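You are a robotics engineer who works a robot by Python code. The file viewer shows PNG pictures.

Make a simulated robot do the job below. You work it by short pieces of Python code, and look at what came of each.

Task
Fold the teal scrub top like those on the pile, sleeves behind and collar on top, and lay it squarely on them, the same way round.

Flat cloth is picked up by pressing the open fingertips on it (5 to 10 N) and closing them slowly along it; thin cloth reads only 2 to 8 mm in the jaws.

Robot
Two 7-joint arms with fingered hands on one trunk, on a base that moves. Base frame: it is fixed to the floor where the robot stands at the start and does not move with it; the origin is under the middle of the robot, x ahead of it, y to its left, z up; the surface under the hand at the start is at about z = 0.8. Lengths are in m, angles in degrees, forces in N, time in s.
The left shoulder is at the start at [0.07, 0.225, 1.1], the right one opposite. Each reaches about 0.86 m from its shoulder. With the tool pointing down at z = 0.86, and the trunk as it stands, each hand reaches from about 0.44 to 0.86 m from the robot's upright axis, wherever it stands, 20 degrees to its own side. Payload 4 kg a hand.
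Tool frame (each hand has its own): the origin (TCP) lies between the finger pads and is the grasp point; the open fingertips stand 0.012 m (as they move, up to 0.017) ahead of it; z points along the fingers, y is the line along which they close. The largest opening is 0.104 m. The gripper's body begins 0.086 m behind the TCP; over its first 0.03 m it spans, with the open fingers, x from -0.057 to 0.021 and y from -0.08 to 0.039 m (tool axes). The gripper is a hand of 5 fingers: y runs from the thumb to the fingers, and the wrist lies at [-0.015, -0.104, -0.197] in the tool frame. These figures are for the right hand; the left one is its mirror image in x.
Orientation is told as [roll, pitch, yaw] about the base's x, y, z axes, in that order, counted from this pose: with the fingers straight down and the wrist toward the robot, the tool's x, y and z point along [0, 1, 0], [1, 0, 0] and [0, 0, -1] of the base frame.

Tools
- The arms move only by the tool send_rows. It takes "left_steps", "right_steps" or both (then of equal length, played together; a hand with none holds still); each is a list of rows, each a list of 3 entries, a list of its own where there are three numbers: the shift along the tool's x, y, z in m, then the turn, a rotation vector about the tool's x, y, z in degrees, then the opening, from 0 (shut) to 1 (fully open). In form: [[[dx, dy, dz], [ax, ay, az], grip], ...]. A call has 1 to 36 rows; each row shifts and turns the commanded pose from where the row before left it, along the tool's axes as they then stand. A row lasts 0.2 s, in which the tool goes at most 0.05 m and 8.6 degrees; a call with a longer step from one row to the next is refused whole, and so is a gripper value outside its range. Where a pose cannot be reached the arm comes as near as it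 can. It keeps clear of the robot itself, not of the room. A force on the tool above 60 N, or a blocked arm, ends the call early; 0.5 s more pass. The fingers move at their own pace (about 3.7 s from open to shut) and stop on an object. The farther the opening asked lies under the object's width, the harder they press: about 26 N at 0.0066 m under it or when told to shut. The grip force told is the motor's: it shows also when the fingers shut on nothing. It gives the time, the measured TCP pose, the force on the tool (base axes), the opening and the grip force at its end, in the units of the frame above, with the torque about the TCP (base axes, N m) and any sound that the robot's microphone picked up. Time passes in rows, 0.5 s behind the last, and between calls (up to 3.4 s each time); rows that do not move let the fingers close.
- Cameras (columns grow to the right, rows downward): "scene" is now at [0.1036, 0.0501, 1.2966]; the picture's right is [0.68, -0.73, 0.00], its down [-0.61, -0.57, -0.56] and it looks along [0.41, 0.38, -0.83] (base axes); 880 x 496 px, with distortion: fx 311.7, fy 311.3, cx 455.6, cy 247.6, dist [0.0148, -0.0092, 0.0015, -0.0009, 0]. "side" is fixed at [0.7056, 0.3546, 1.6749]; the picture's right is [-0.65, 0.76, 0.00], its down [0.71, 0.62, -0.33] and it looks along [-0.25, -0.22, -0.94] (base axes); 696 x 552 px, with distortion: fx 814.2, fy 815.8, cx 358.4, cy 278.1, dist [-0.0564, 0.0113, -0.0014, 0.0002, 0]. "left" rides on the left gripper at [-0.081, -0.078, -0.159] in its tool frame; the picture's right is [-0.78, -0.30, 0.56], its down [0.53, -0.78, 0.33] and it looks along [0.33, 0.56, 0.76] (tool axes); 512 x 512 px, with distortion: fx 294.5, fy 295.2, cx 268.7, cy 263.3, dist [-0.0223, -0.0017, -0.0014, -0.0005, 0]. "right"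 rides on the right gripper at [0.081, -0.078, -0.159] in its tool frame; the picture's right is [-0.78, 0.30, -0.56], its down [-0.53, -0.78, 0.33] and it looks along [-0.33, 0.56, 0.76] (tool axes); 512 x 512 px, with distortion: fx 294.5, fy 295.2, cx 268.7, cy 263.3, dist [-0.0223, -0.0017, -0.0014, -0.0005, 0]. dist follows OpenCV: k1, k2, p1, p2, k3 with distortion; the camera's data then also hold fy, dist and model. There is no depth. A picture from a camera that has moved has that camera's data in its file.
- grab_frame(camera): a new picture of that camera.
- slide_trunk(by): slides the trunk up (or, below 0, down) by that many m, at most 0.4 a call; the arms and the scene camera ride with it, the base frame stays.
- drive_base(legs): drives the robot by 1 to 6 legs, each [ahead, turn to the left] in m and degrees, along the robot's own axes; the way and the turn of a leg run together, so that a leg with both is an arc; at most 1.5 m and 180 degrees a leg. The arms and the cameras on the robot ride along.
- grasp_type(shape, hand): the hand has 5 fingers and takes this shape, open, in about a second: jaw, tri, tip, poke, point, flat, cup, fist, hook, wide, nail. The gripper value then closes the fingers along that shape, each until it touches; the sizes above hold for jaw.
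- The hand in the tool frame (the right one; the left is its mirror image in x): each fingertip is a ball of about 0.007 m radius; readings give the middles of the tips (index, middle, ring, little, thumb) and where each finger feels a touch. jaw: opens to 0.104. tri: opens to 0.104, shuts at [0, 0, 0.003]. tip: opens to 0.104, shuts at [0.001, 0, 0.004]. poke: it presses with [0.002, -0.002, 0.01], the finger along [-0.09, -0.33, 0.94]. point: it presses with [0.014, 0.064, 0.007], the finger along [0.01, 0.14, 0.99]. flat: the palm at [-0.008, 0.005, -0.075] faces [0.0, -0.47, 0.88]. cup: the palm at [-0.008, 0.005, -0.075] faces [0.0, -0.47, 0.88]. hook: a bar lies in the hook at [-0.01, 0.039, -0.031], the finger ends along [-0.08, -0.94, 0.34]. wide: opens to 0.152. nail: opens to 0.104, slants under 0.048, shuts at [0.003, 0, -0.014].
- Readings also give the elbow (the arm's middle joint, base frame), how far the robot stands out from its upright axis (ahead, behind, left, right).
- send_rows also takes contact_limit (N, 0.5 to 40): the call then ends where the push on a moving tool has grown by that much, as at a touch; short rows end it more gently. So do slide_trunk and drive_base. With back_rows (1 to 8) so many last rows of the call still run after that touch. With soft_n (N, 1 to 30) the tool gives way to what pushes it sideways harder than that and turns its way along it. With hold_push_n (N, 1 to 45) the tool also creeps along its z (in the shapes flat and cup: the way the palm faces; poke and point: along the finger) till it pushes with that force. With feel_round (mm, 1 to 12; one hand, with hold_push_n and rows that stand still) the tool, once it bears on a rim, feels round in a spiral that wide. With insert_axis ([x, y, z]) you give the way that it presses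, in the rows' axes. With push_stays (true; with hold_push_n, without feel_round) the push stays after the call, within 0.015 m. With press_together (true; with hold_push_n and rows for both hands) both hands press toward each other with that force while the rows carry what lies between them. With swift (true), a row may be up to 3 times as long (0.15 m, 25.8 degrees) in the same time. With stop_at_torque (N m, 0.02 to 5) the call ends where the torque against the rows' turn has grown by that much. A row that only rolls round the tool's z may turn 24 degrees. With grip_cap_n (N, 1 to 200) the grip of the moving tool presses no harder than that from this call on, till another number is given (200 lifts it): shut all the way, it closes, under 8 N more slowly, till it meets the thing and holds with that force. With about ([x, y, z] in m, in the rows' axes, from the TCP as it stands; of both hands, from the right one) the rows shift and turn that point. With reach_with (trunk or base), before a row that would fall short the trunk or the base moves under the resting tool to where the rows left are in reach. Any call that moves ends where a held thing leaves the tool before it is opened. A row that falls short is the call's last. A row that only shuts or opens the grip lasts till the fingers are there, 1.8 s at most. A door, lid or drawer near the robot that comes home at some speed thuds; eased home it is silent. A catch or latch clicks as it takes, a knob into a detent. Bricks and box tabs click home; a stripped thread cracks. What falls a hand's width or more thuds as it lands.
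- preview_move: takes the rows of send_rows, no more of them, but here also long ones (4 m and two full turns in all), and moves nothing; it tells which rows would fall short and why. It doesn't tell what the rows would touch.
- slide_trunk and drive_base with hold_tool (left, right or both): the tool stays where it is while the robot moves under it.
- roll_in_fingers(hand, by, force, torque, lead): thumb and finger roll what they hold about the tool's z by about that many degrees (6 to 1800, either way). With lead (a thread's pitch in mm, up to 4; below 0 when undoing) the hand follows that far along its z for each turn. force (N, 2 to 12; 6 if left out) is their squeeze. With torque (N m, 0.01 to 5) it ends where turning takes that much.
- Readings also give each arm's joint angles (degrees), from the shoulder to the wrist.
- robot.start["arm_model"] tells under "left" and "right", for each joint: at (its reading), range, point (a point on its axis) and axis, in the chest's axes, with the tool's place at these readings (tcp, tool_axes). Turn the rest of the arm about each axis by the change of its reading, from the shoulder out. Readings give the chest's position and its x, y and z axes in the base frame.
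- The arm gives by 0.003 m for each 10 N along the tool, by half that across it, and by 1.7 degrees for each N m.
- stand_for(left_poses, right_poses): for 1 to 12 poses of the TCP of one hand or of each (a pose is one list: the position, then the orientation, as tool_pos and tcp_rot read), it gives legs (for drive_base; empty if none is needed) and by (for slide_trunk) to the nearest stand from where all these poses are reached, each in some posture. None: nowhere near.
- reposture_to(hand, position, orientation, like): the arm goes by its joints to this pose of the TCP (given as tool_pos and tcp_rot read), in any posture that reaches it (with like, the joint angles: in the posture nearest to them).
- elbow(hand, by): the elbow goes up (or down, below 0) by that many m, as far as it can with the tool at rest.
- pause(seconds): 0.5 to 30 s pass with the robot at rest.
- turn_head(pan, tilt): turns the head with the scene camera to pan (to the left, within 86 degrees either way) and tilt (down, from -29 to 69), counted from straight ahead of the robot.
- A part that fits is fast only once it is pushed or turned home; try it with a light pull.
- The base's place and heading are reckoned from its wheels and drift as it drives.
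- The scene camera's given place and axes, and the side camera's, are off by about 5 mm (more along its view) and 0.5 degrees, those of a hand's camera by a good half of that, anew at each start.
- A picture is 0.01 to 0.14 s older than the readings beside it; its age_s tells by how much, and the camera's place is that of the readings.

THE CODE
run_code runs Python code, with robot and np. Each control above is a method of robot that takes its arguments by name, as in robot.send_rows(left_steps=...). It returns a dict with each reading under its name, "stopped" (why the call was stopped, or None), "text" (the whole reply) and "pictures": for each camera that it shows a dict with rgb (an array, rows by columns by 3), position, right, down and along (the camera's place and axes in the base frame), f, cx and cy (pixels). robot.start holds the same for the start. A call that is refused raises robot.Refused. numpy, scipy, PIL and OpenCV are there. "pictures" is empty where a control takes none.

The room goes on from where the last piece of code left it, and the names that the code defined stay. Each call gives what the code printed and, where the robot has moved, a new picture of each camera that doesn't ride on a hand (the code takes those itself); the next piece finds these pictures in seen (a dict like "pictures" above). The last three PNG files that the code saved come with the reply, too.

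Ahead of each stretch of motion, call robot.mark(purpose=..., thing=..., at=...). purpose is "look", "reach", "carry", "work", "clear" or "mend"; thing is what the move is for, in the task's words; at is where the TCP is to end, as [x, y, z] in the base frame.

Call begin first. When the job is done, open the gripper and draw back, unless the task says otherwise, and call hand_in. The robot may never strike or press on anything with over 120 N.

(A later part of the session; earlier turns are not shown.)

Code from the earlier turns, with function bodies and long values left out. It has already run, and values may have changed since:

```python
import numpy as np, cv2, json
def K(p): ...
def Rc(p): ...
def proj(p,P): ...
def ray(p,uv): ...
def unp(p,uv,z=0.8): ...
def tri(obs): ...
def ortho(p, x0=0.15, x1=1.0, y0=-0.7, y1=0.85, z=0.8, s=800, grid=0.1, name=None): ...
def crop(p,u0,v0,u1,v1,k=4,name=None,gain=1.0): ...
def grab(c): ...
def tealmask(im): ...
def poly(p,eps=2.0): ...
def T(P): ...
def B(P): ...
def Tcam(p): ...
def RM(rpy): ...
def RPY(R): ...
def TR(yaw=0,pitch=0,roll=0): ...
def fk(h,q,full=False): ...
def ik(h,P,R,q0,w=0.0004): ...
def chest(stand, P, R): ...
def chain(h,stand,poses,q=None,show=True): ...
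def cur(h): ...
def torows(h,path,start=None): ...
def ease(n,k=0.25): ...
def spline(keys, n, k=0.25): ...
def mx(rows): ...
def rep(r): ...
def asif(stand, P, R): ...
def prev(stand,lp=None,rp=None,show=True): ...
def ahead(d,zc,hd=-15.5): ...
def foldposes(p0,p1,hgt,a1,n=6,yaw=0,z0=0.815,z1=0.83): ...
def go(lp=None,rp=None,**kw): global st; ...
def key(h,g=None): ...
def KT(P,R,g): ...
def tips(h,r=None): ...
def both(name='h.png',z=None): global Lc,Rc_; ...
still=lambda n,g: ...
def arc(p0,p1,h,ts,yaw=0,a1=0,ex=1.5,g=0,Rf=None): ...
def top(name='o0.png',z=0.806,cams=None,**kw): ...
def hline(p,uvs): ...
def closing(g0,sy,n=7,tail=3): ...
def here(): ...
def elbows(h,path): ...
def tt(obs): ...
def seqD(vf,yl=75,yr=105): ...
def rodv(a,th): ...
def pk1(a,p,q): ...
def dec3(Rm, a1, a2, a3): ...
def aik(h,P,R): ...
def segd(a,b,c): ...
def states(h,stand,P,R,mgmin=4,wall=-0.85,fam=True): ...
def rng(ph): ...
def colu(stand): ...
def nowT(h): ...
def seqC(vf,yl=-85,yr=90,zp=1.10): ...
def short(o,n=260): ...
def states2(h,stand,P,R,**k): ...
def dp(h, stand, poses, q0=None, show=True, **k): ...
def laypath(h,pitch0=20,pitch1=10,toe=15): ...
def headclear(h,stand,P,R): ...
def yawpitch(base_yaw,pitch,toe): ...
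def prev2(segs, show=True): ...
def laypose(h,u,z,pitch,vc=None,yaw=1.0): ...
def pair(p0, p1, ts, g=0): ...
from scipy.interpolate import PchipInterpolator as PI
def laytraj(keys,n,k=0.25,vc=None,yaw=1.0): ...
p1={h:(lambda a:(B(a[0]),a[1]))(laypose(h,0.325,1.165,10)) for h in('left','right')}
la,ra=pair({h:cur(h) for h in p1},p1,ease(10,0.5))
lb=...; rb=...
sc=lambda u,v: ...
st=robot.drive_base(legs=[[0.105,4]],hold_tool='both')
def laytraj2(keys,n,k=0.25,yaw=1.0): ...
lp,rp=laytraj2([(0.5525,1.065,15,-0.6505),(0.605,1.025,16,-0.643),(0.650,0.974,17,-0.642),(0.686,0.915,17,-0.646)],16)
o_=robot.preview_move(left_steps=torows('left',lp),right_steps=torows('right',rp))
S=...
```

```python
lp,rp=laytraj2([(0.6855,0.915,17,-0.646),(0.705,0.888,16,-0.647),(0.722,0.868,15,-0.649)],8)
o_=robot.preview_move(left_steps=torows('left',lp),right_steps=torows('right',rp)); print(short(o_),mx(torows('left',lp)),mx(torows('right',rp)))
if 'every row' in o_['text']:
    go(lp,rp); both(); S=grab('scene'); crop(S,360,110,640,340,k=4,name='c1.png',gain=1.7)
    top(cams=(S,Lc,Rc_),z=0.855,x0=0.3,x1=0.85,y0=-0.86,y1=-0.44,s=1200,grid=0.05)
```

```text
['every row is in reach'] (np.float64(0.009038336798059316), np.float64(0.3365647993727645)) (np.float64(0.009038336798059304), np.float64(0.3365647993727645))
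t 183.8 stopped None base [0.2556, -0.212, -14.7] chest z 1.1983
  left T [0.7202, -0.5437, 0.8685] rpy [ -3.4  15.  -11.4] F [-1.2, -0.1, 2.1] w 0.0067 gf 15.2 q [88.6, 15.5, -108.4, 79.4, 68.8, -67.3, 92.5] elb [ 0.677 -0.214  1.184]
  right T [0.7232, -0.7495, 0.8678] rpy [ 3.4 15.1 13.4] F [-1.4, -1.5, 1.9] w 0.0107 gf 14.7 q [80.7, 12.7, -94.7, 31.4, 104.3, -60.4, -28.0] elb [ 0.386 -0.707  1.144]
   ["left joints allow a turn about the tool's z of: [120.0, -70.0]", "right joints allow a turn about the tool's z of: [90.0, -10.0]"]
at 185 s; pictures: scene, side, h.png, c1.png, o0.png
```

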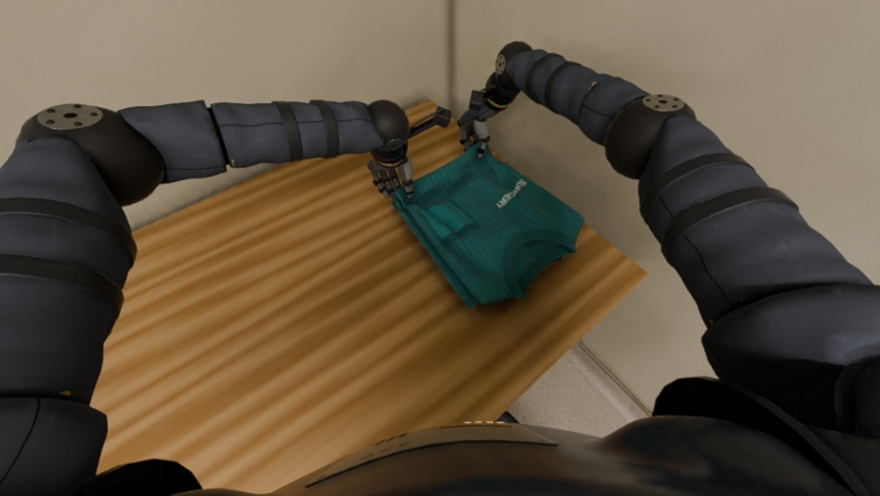

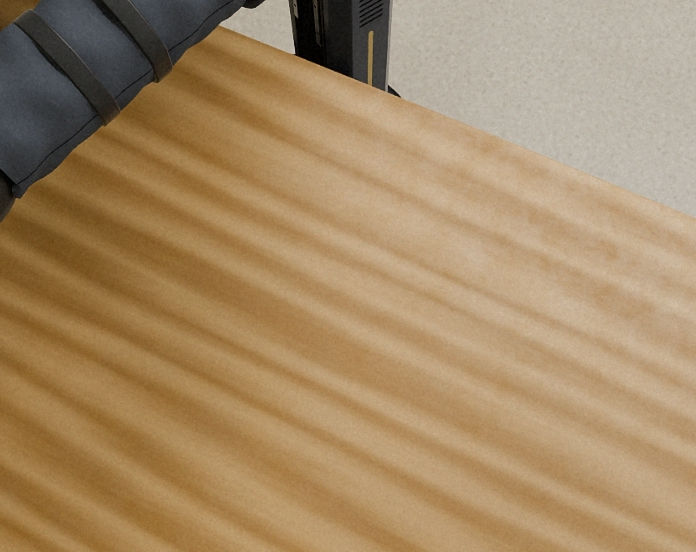

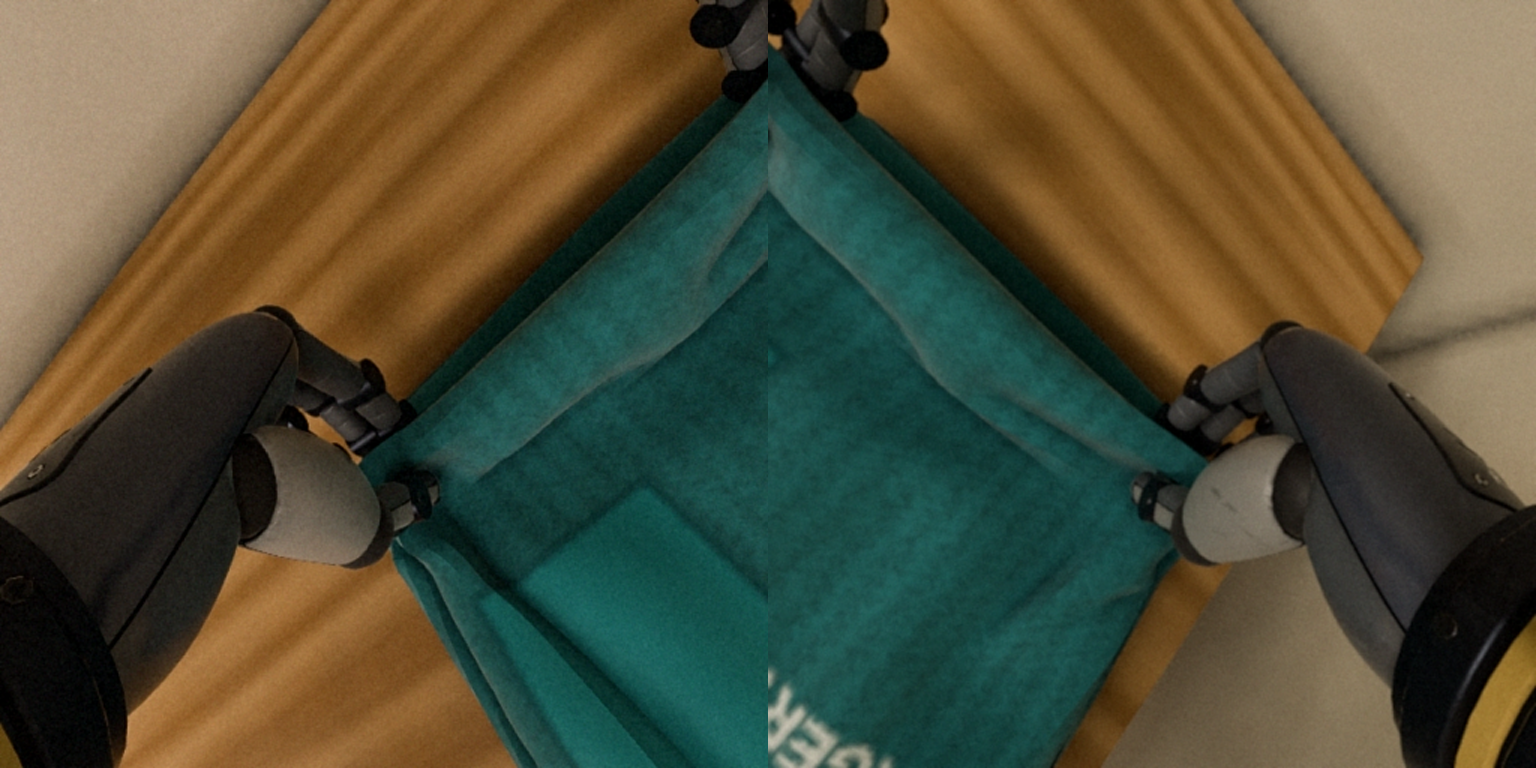

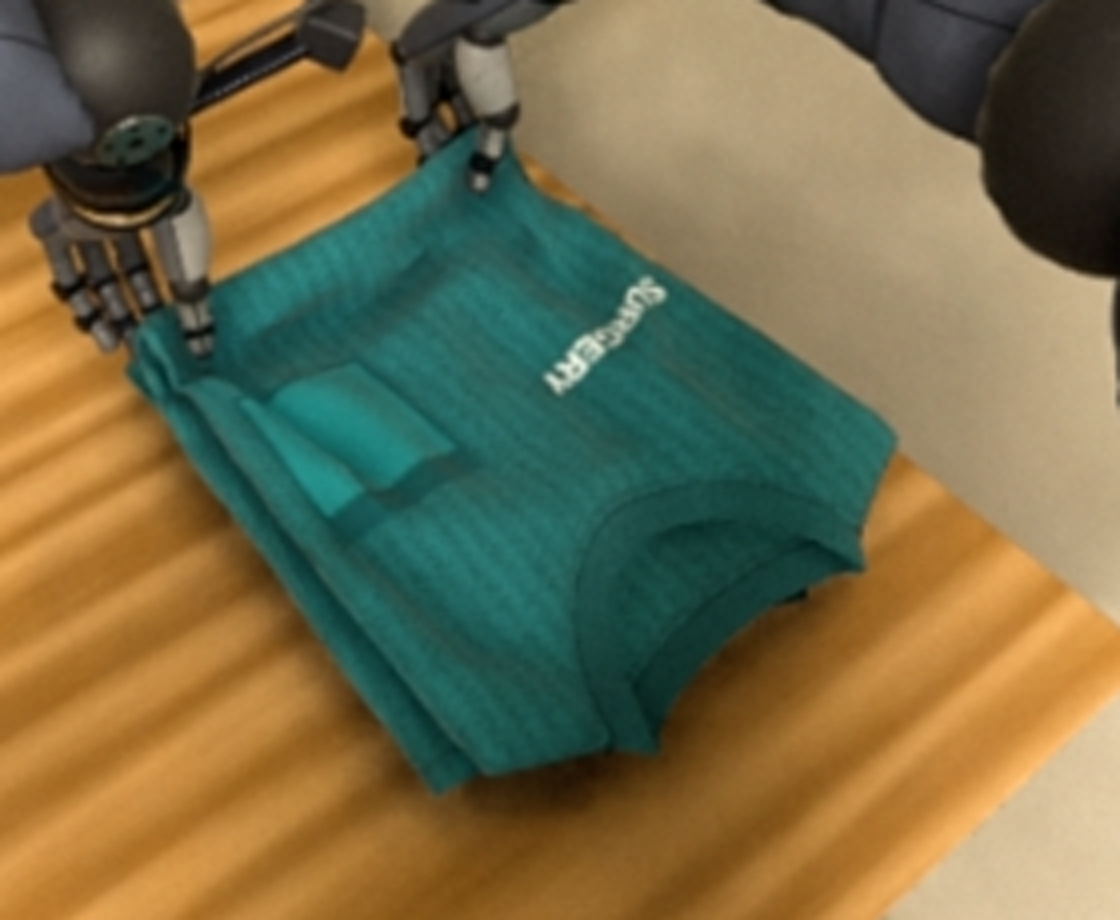

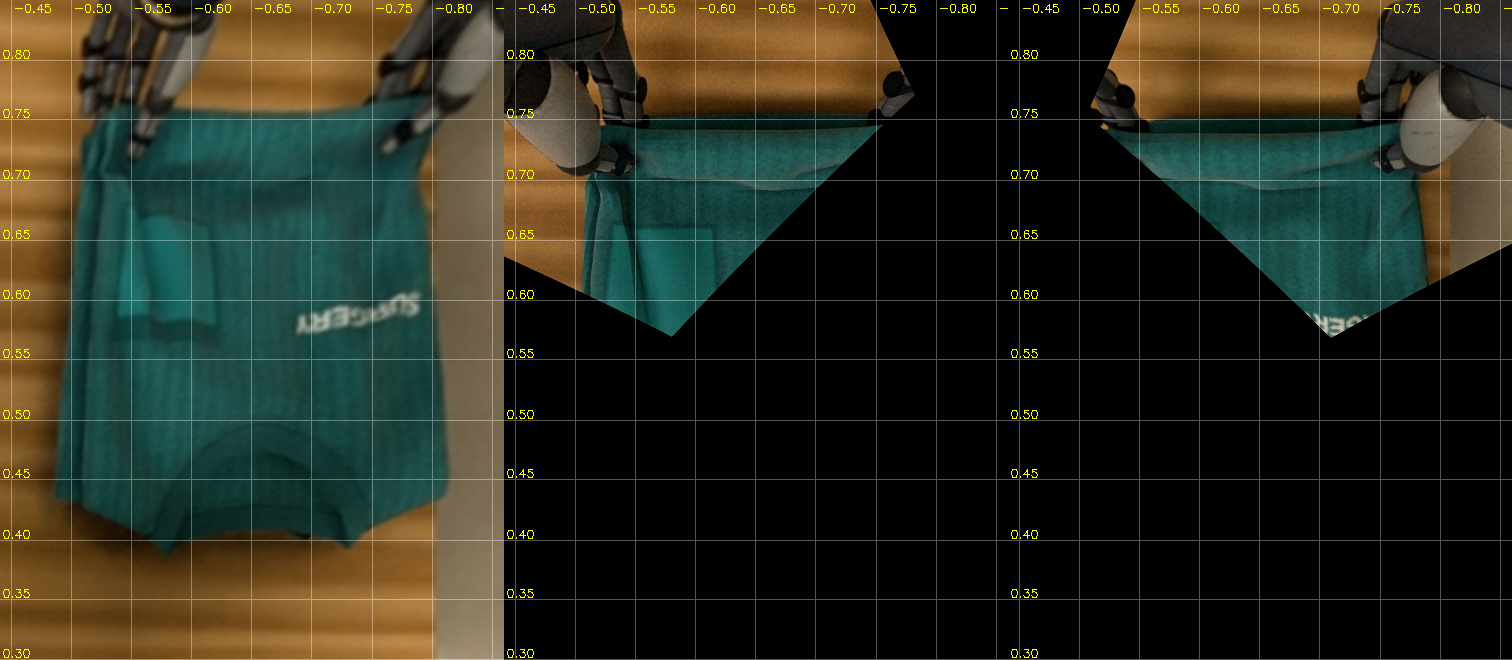

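```python
robot.mark(purpose='clear',thing='folded teal scrub top on the pile',at=B([0.74,-0.75,0.92]).tolist())
ks=[(0.7245,0.868,14.5,0),(0.727,0.868,14,0),(0.730,0.868,13,0.1),(0.734,0.868,11.5,0.2),(0.738,0.869,10,0.3),(0.742,0.870,8.5,0.4),(0.746,0.871,7,0.5),(0.748,0.873,6,0.55),(0.749,0.879,5,0.55),(0.749,0.889,4,0.55),(0.748,0.902,3,0.55),(0.746,0.914,2,0.55),(0.744,0.922,2,0.55)]
lp,rp=[[KT(*laypose(h,u,z,p,vc=-0.649),g) for u,z,p,g in ks] for h in('left','right')]
o_=robot.preview_move(left_steps=torows('left',lp),right_steps=torows('right',rp)); print(short(o_),mx(torows('left',lp)),mx(torows('right',rp)))
if 'every row' in o_['text']:
    go(lp,rp); both(); S=grab('scene'); crop(S,360,110,640,340,k=4,name='c1.png',gain=1.7)
    top(cams=(S,Lc,Rc_),z=0.855,x0=0.3,x1=0.85,y0=-0.86,y1=-0.44,s=1200,grid=0.05)
```

```text
['every row is in reach'] (np.float64(0.01303841649075878), np.float64(1.5000000000000029)) (np.float64(0.01303841649075878), np.float64(1.5000000000000024))
t 188.1 stopped None base [0.2556, -0.212, -14.7] chest z 1.197
  left T [0.742, -0.5426, 0.9225] rpy [ -0.3   1.7 -11.1] F [-0.1, -0.2, -1.1] w 0.056 gf 0.0 q [95.7, 15.2, -111.1, 86.3, 60.0, -73.2, 100.1] elb [ 0.676 -0.215  1.222]
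  right T [0.7461, -0.7497, 0.9223] rpy [ 0.2  1.5 13. ] F [-1.4, -1.1, -1.4] w 0.0551 gf 0.1 q [84.5, 23.0, -94.1, 50.1, 102.8, -48.2, -21.6] elb [ 0.347 -0.751  1.166]
   ["left joints allow a turn about the tool's z of: [140.0, -80.0]", "right joints allow a turn about the tool's z of: [110.0, -20.0]"]
at 188 s; pictures: scene, side, h.png, c1.png, o0.png
```

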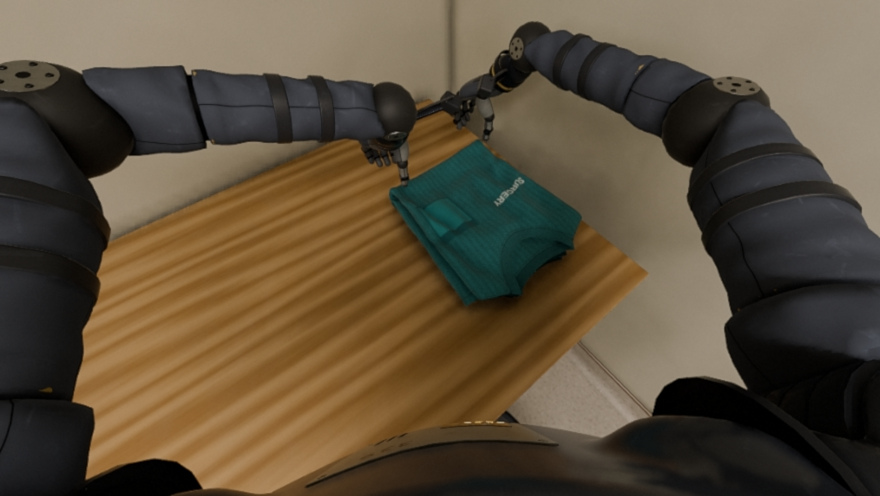

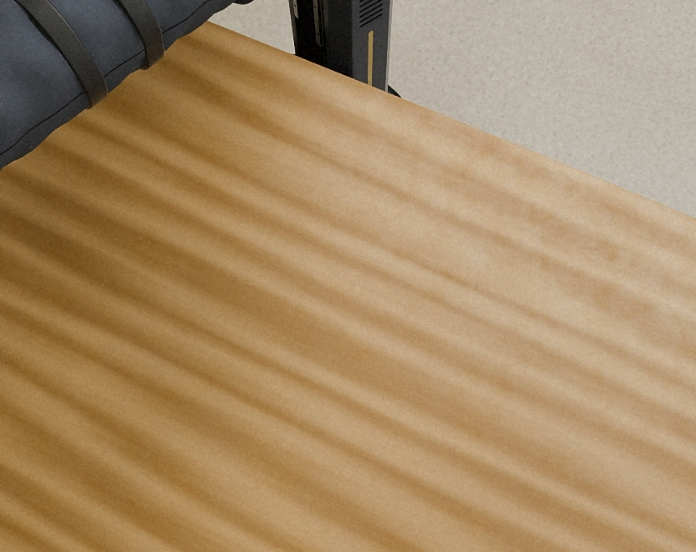

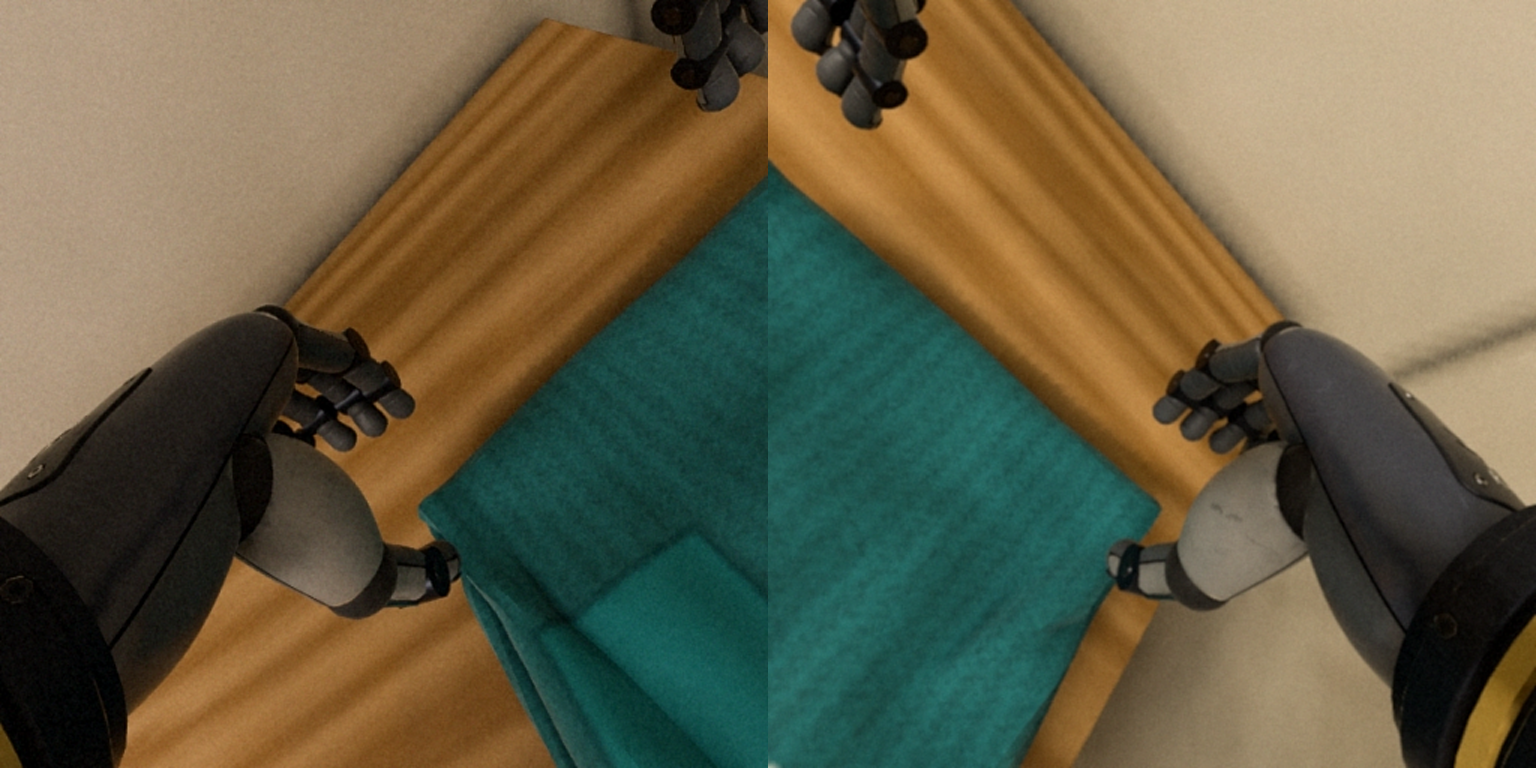

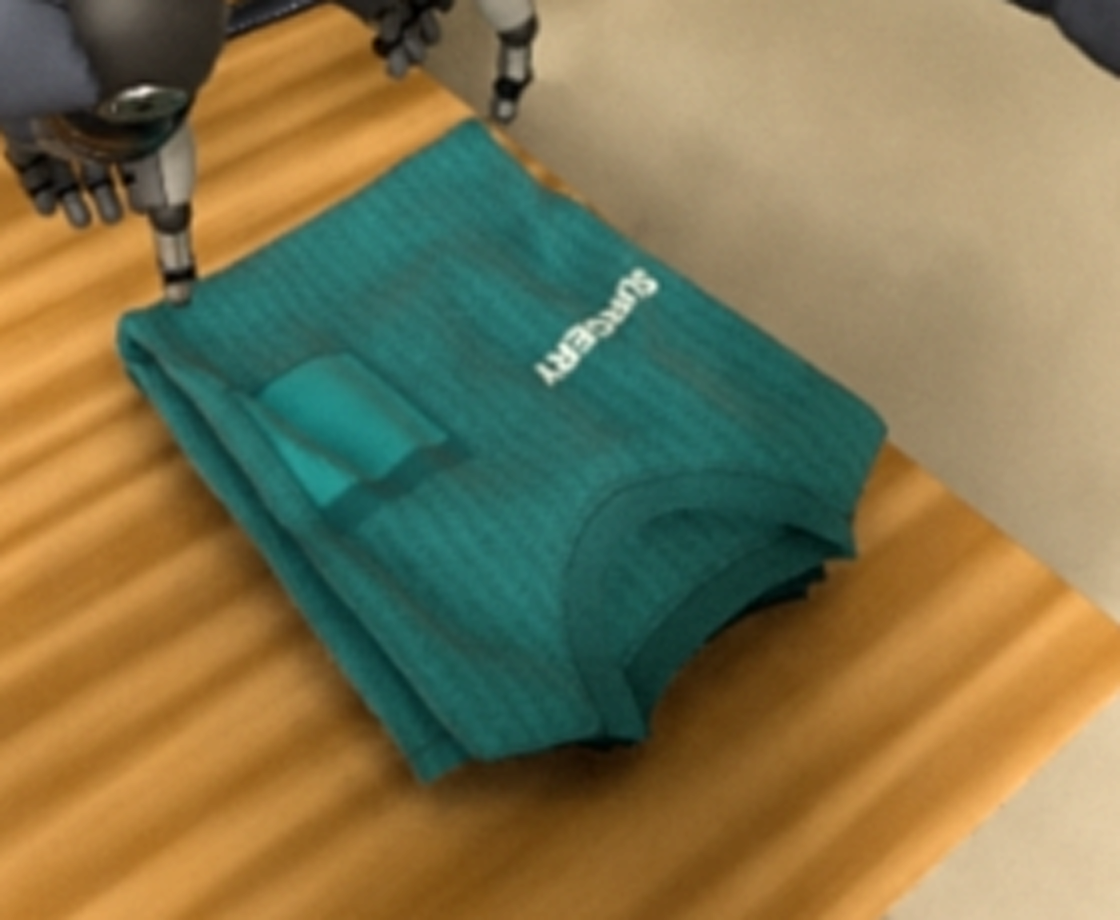

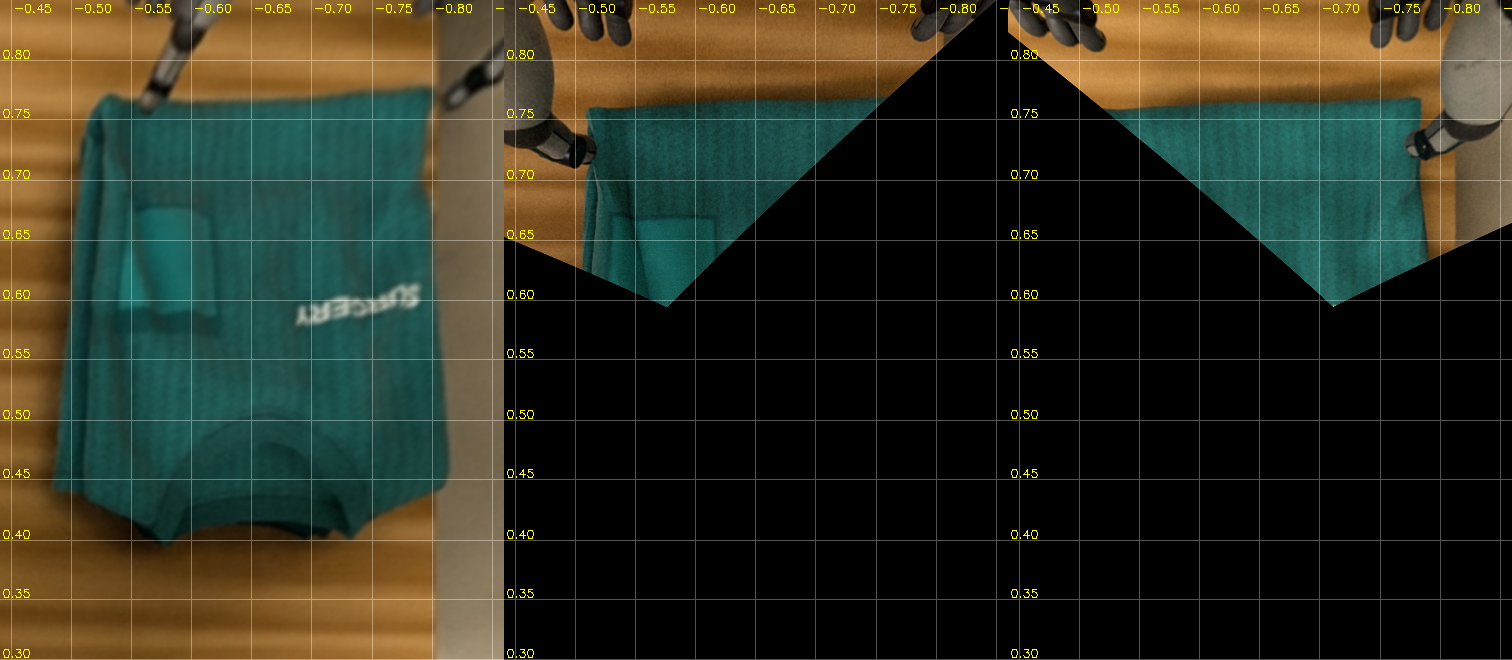

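```python
robot.mark(purpose='clear',thing='folded teal scrub top on the pile',at=B([0.56,-0.71,1.08]).tolist())
lp,rp=laytraj2([(0.744,0.922,2,-0.649),(0.70,0.99,5,-0.64),(0.62,1.05,9,-0.62),(0.55,1.08,12,-0.605)],14)
lp=[(p,R,0.55+0.45*(i+1)/14) for i,(p,R,g) in enumerate(lp)]; rp=[(p,R,0.55+0.45*(i+1)/14) for i,(p,R,g) in enumerate(rp)]
o_=robot.preview_move(left_steps=torows('left',lp),right_steps=torows('right',rp)); print(short(o_),mx(torows('left',lp)),elbows('right',rp)[:,1].min())
if 'every row' in o_['text']:
    go(lp,rp); both(); S=grab('scene'); crop(S,360,110,640,340,k=4,name='c1.png',gain=1.7)
    top(cams=(S,Lc,Rc_),z=0.858,x0=0.3,x1=0.85,y0=-0.86,y1=-0.44,s=1200,grid=0.05)
```

```text
['every row is in reach'] (np.float64(0.023395535094485224), np.float64(0.9083347953993827)) -0.8178830931453387
t 191.5 stopped None base [0.2556, -0.212, -14.7] chest z 1.1982
  left T [0.5485, -0.5028, 1.0789] rpy [ -2.6  11.8 -11. ] F [1.3, 0.3, -0.5] w 0.0986 gf 0.0 q [112.7, 15.1, -94.6, 112.2, 87.1, -92.1, 116.4] elb [ 0.655 -0.205  1.322]
  right T [0.552, -0.7083, 1.0811] rpy [ 2.6 11.7 13.2] F [-0.2, -1.9, 0.9] w 0.0969 gf 0.1 q [107.7, 51.1, -97.1, 98.7, 102.4, -69.5, 4.9] elb [ 0.196 -0.817  1.264]
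   ["left joints allow a turn about the tool's z of: [260.0, -100.0]", "right joints allow a turn about the tool's z of: [170.0, -100.0]"]
at 193 s; pictures: scene, side, h.png, c1.png, o0.png
```

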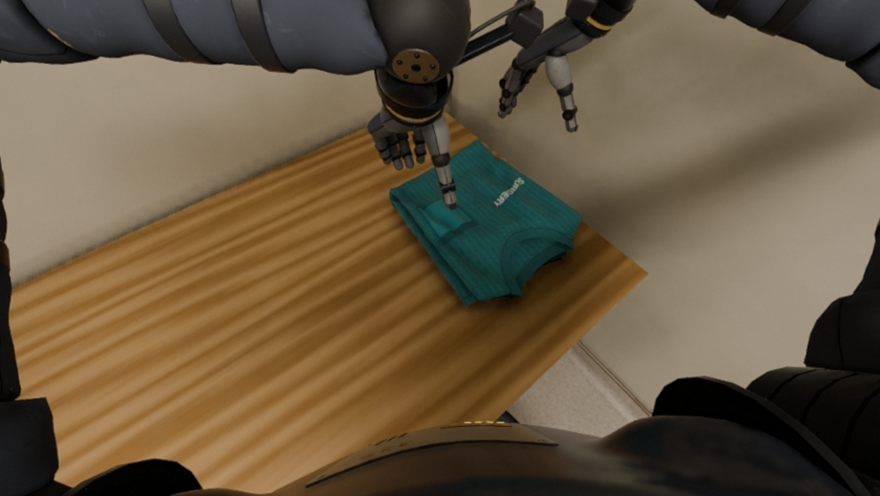

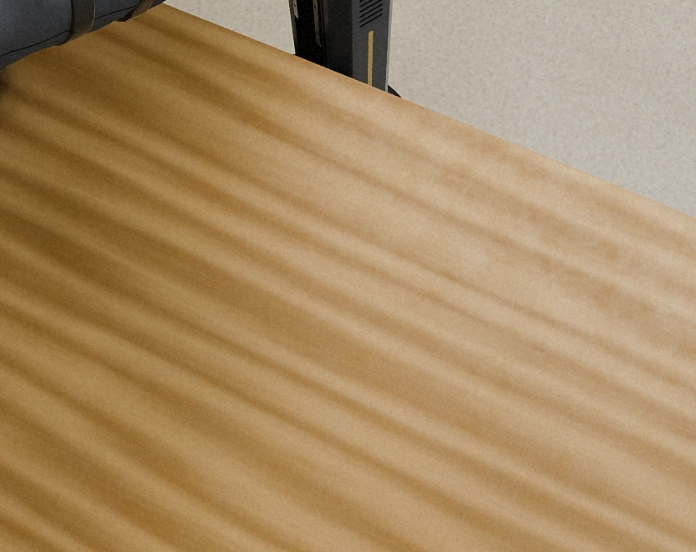

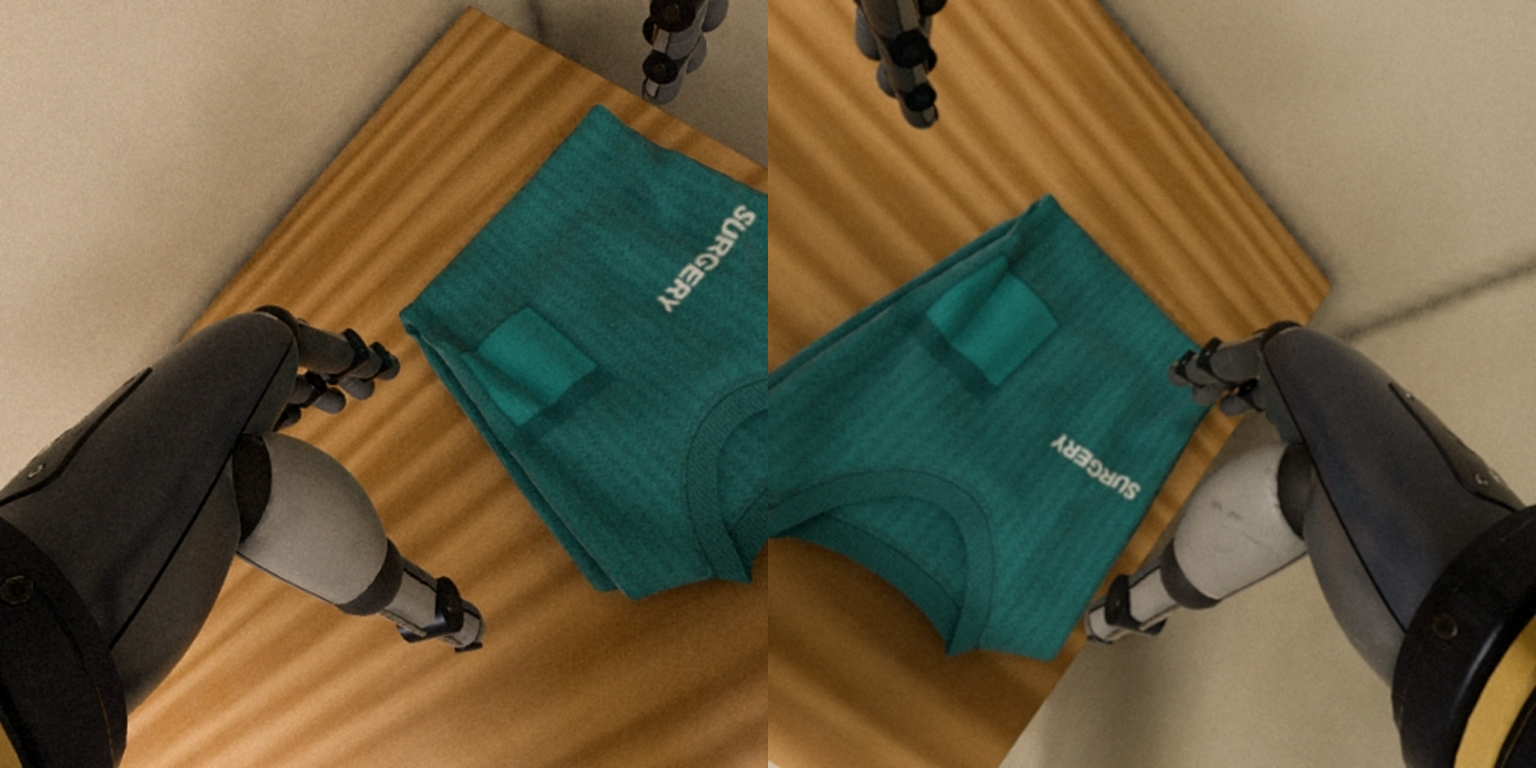

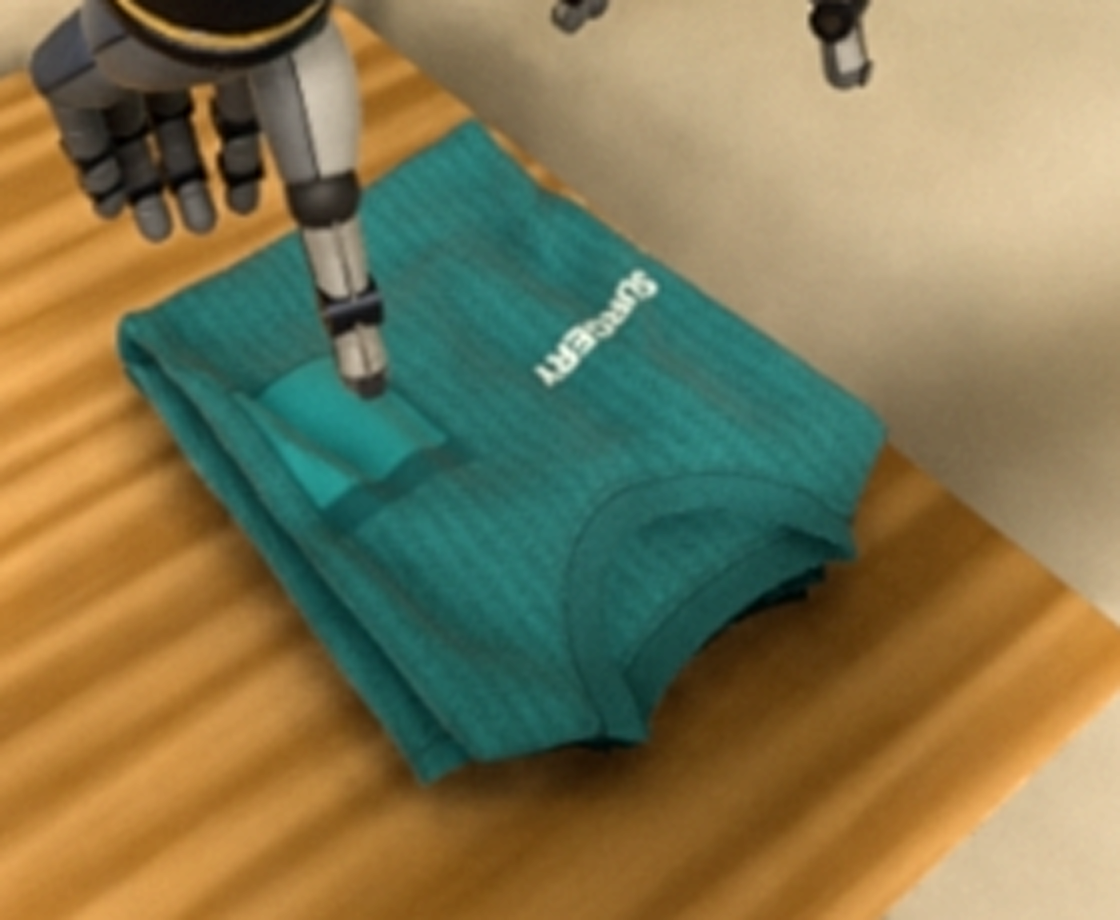

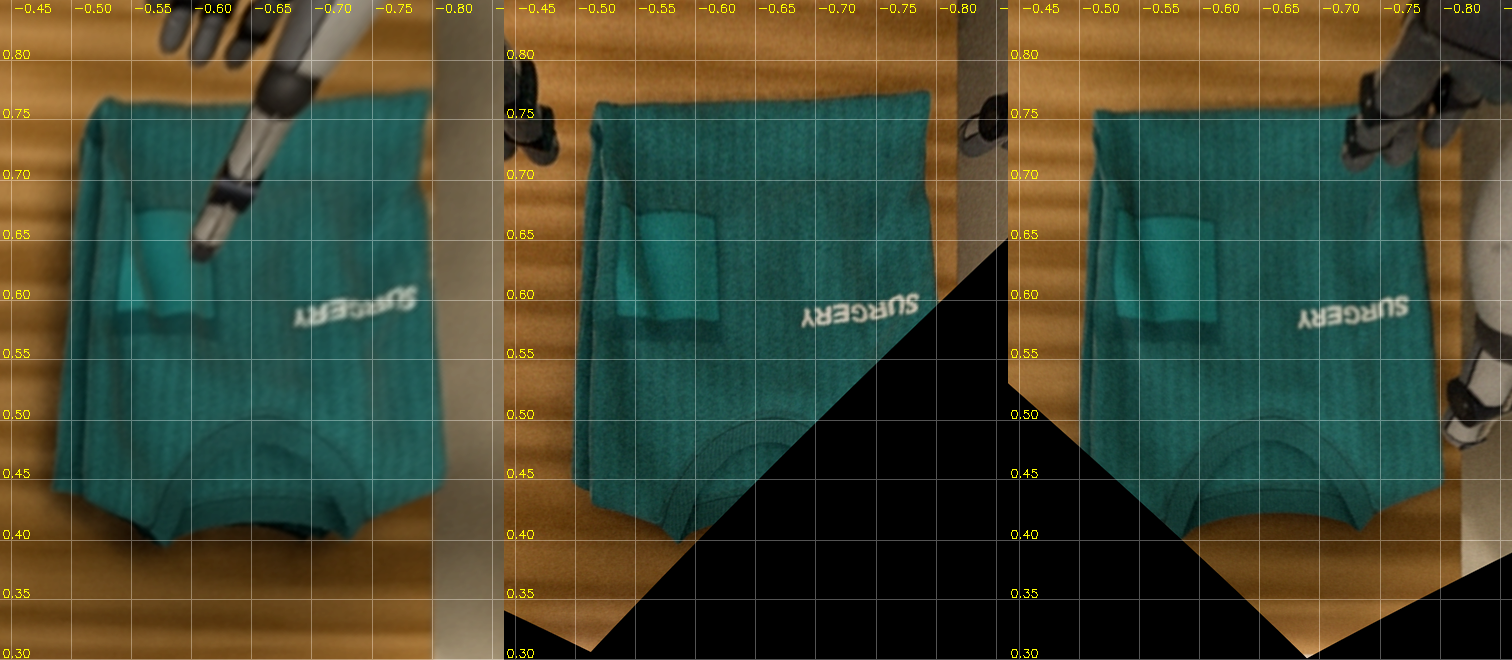

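Request:
hand_in()

```text
Handed in.
```

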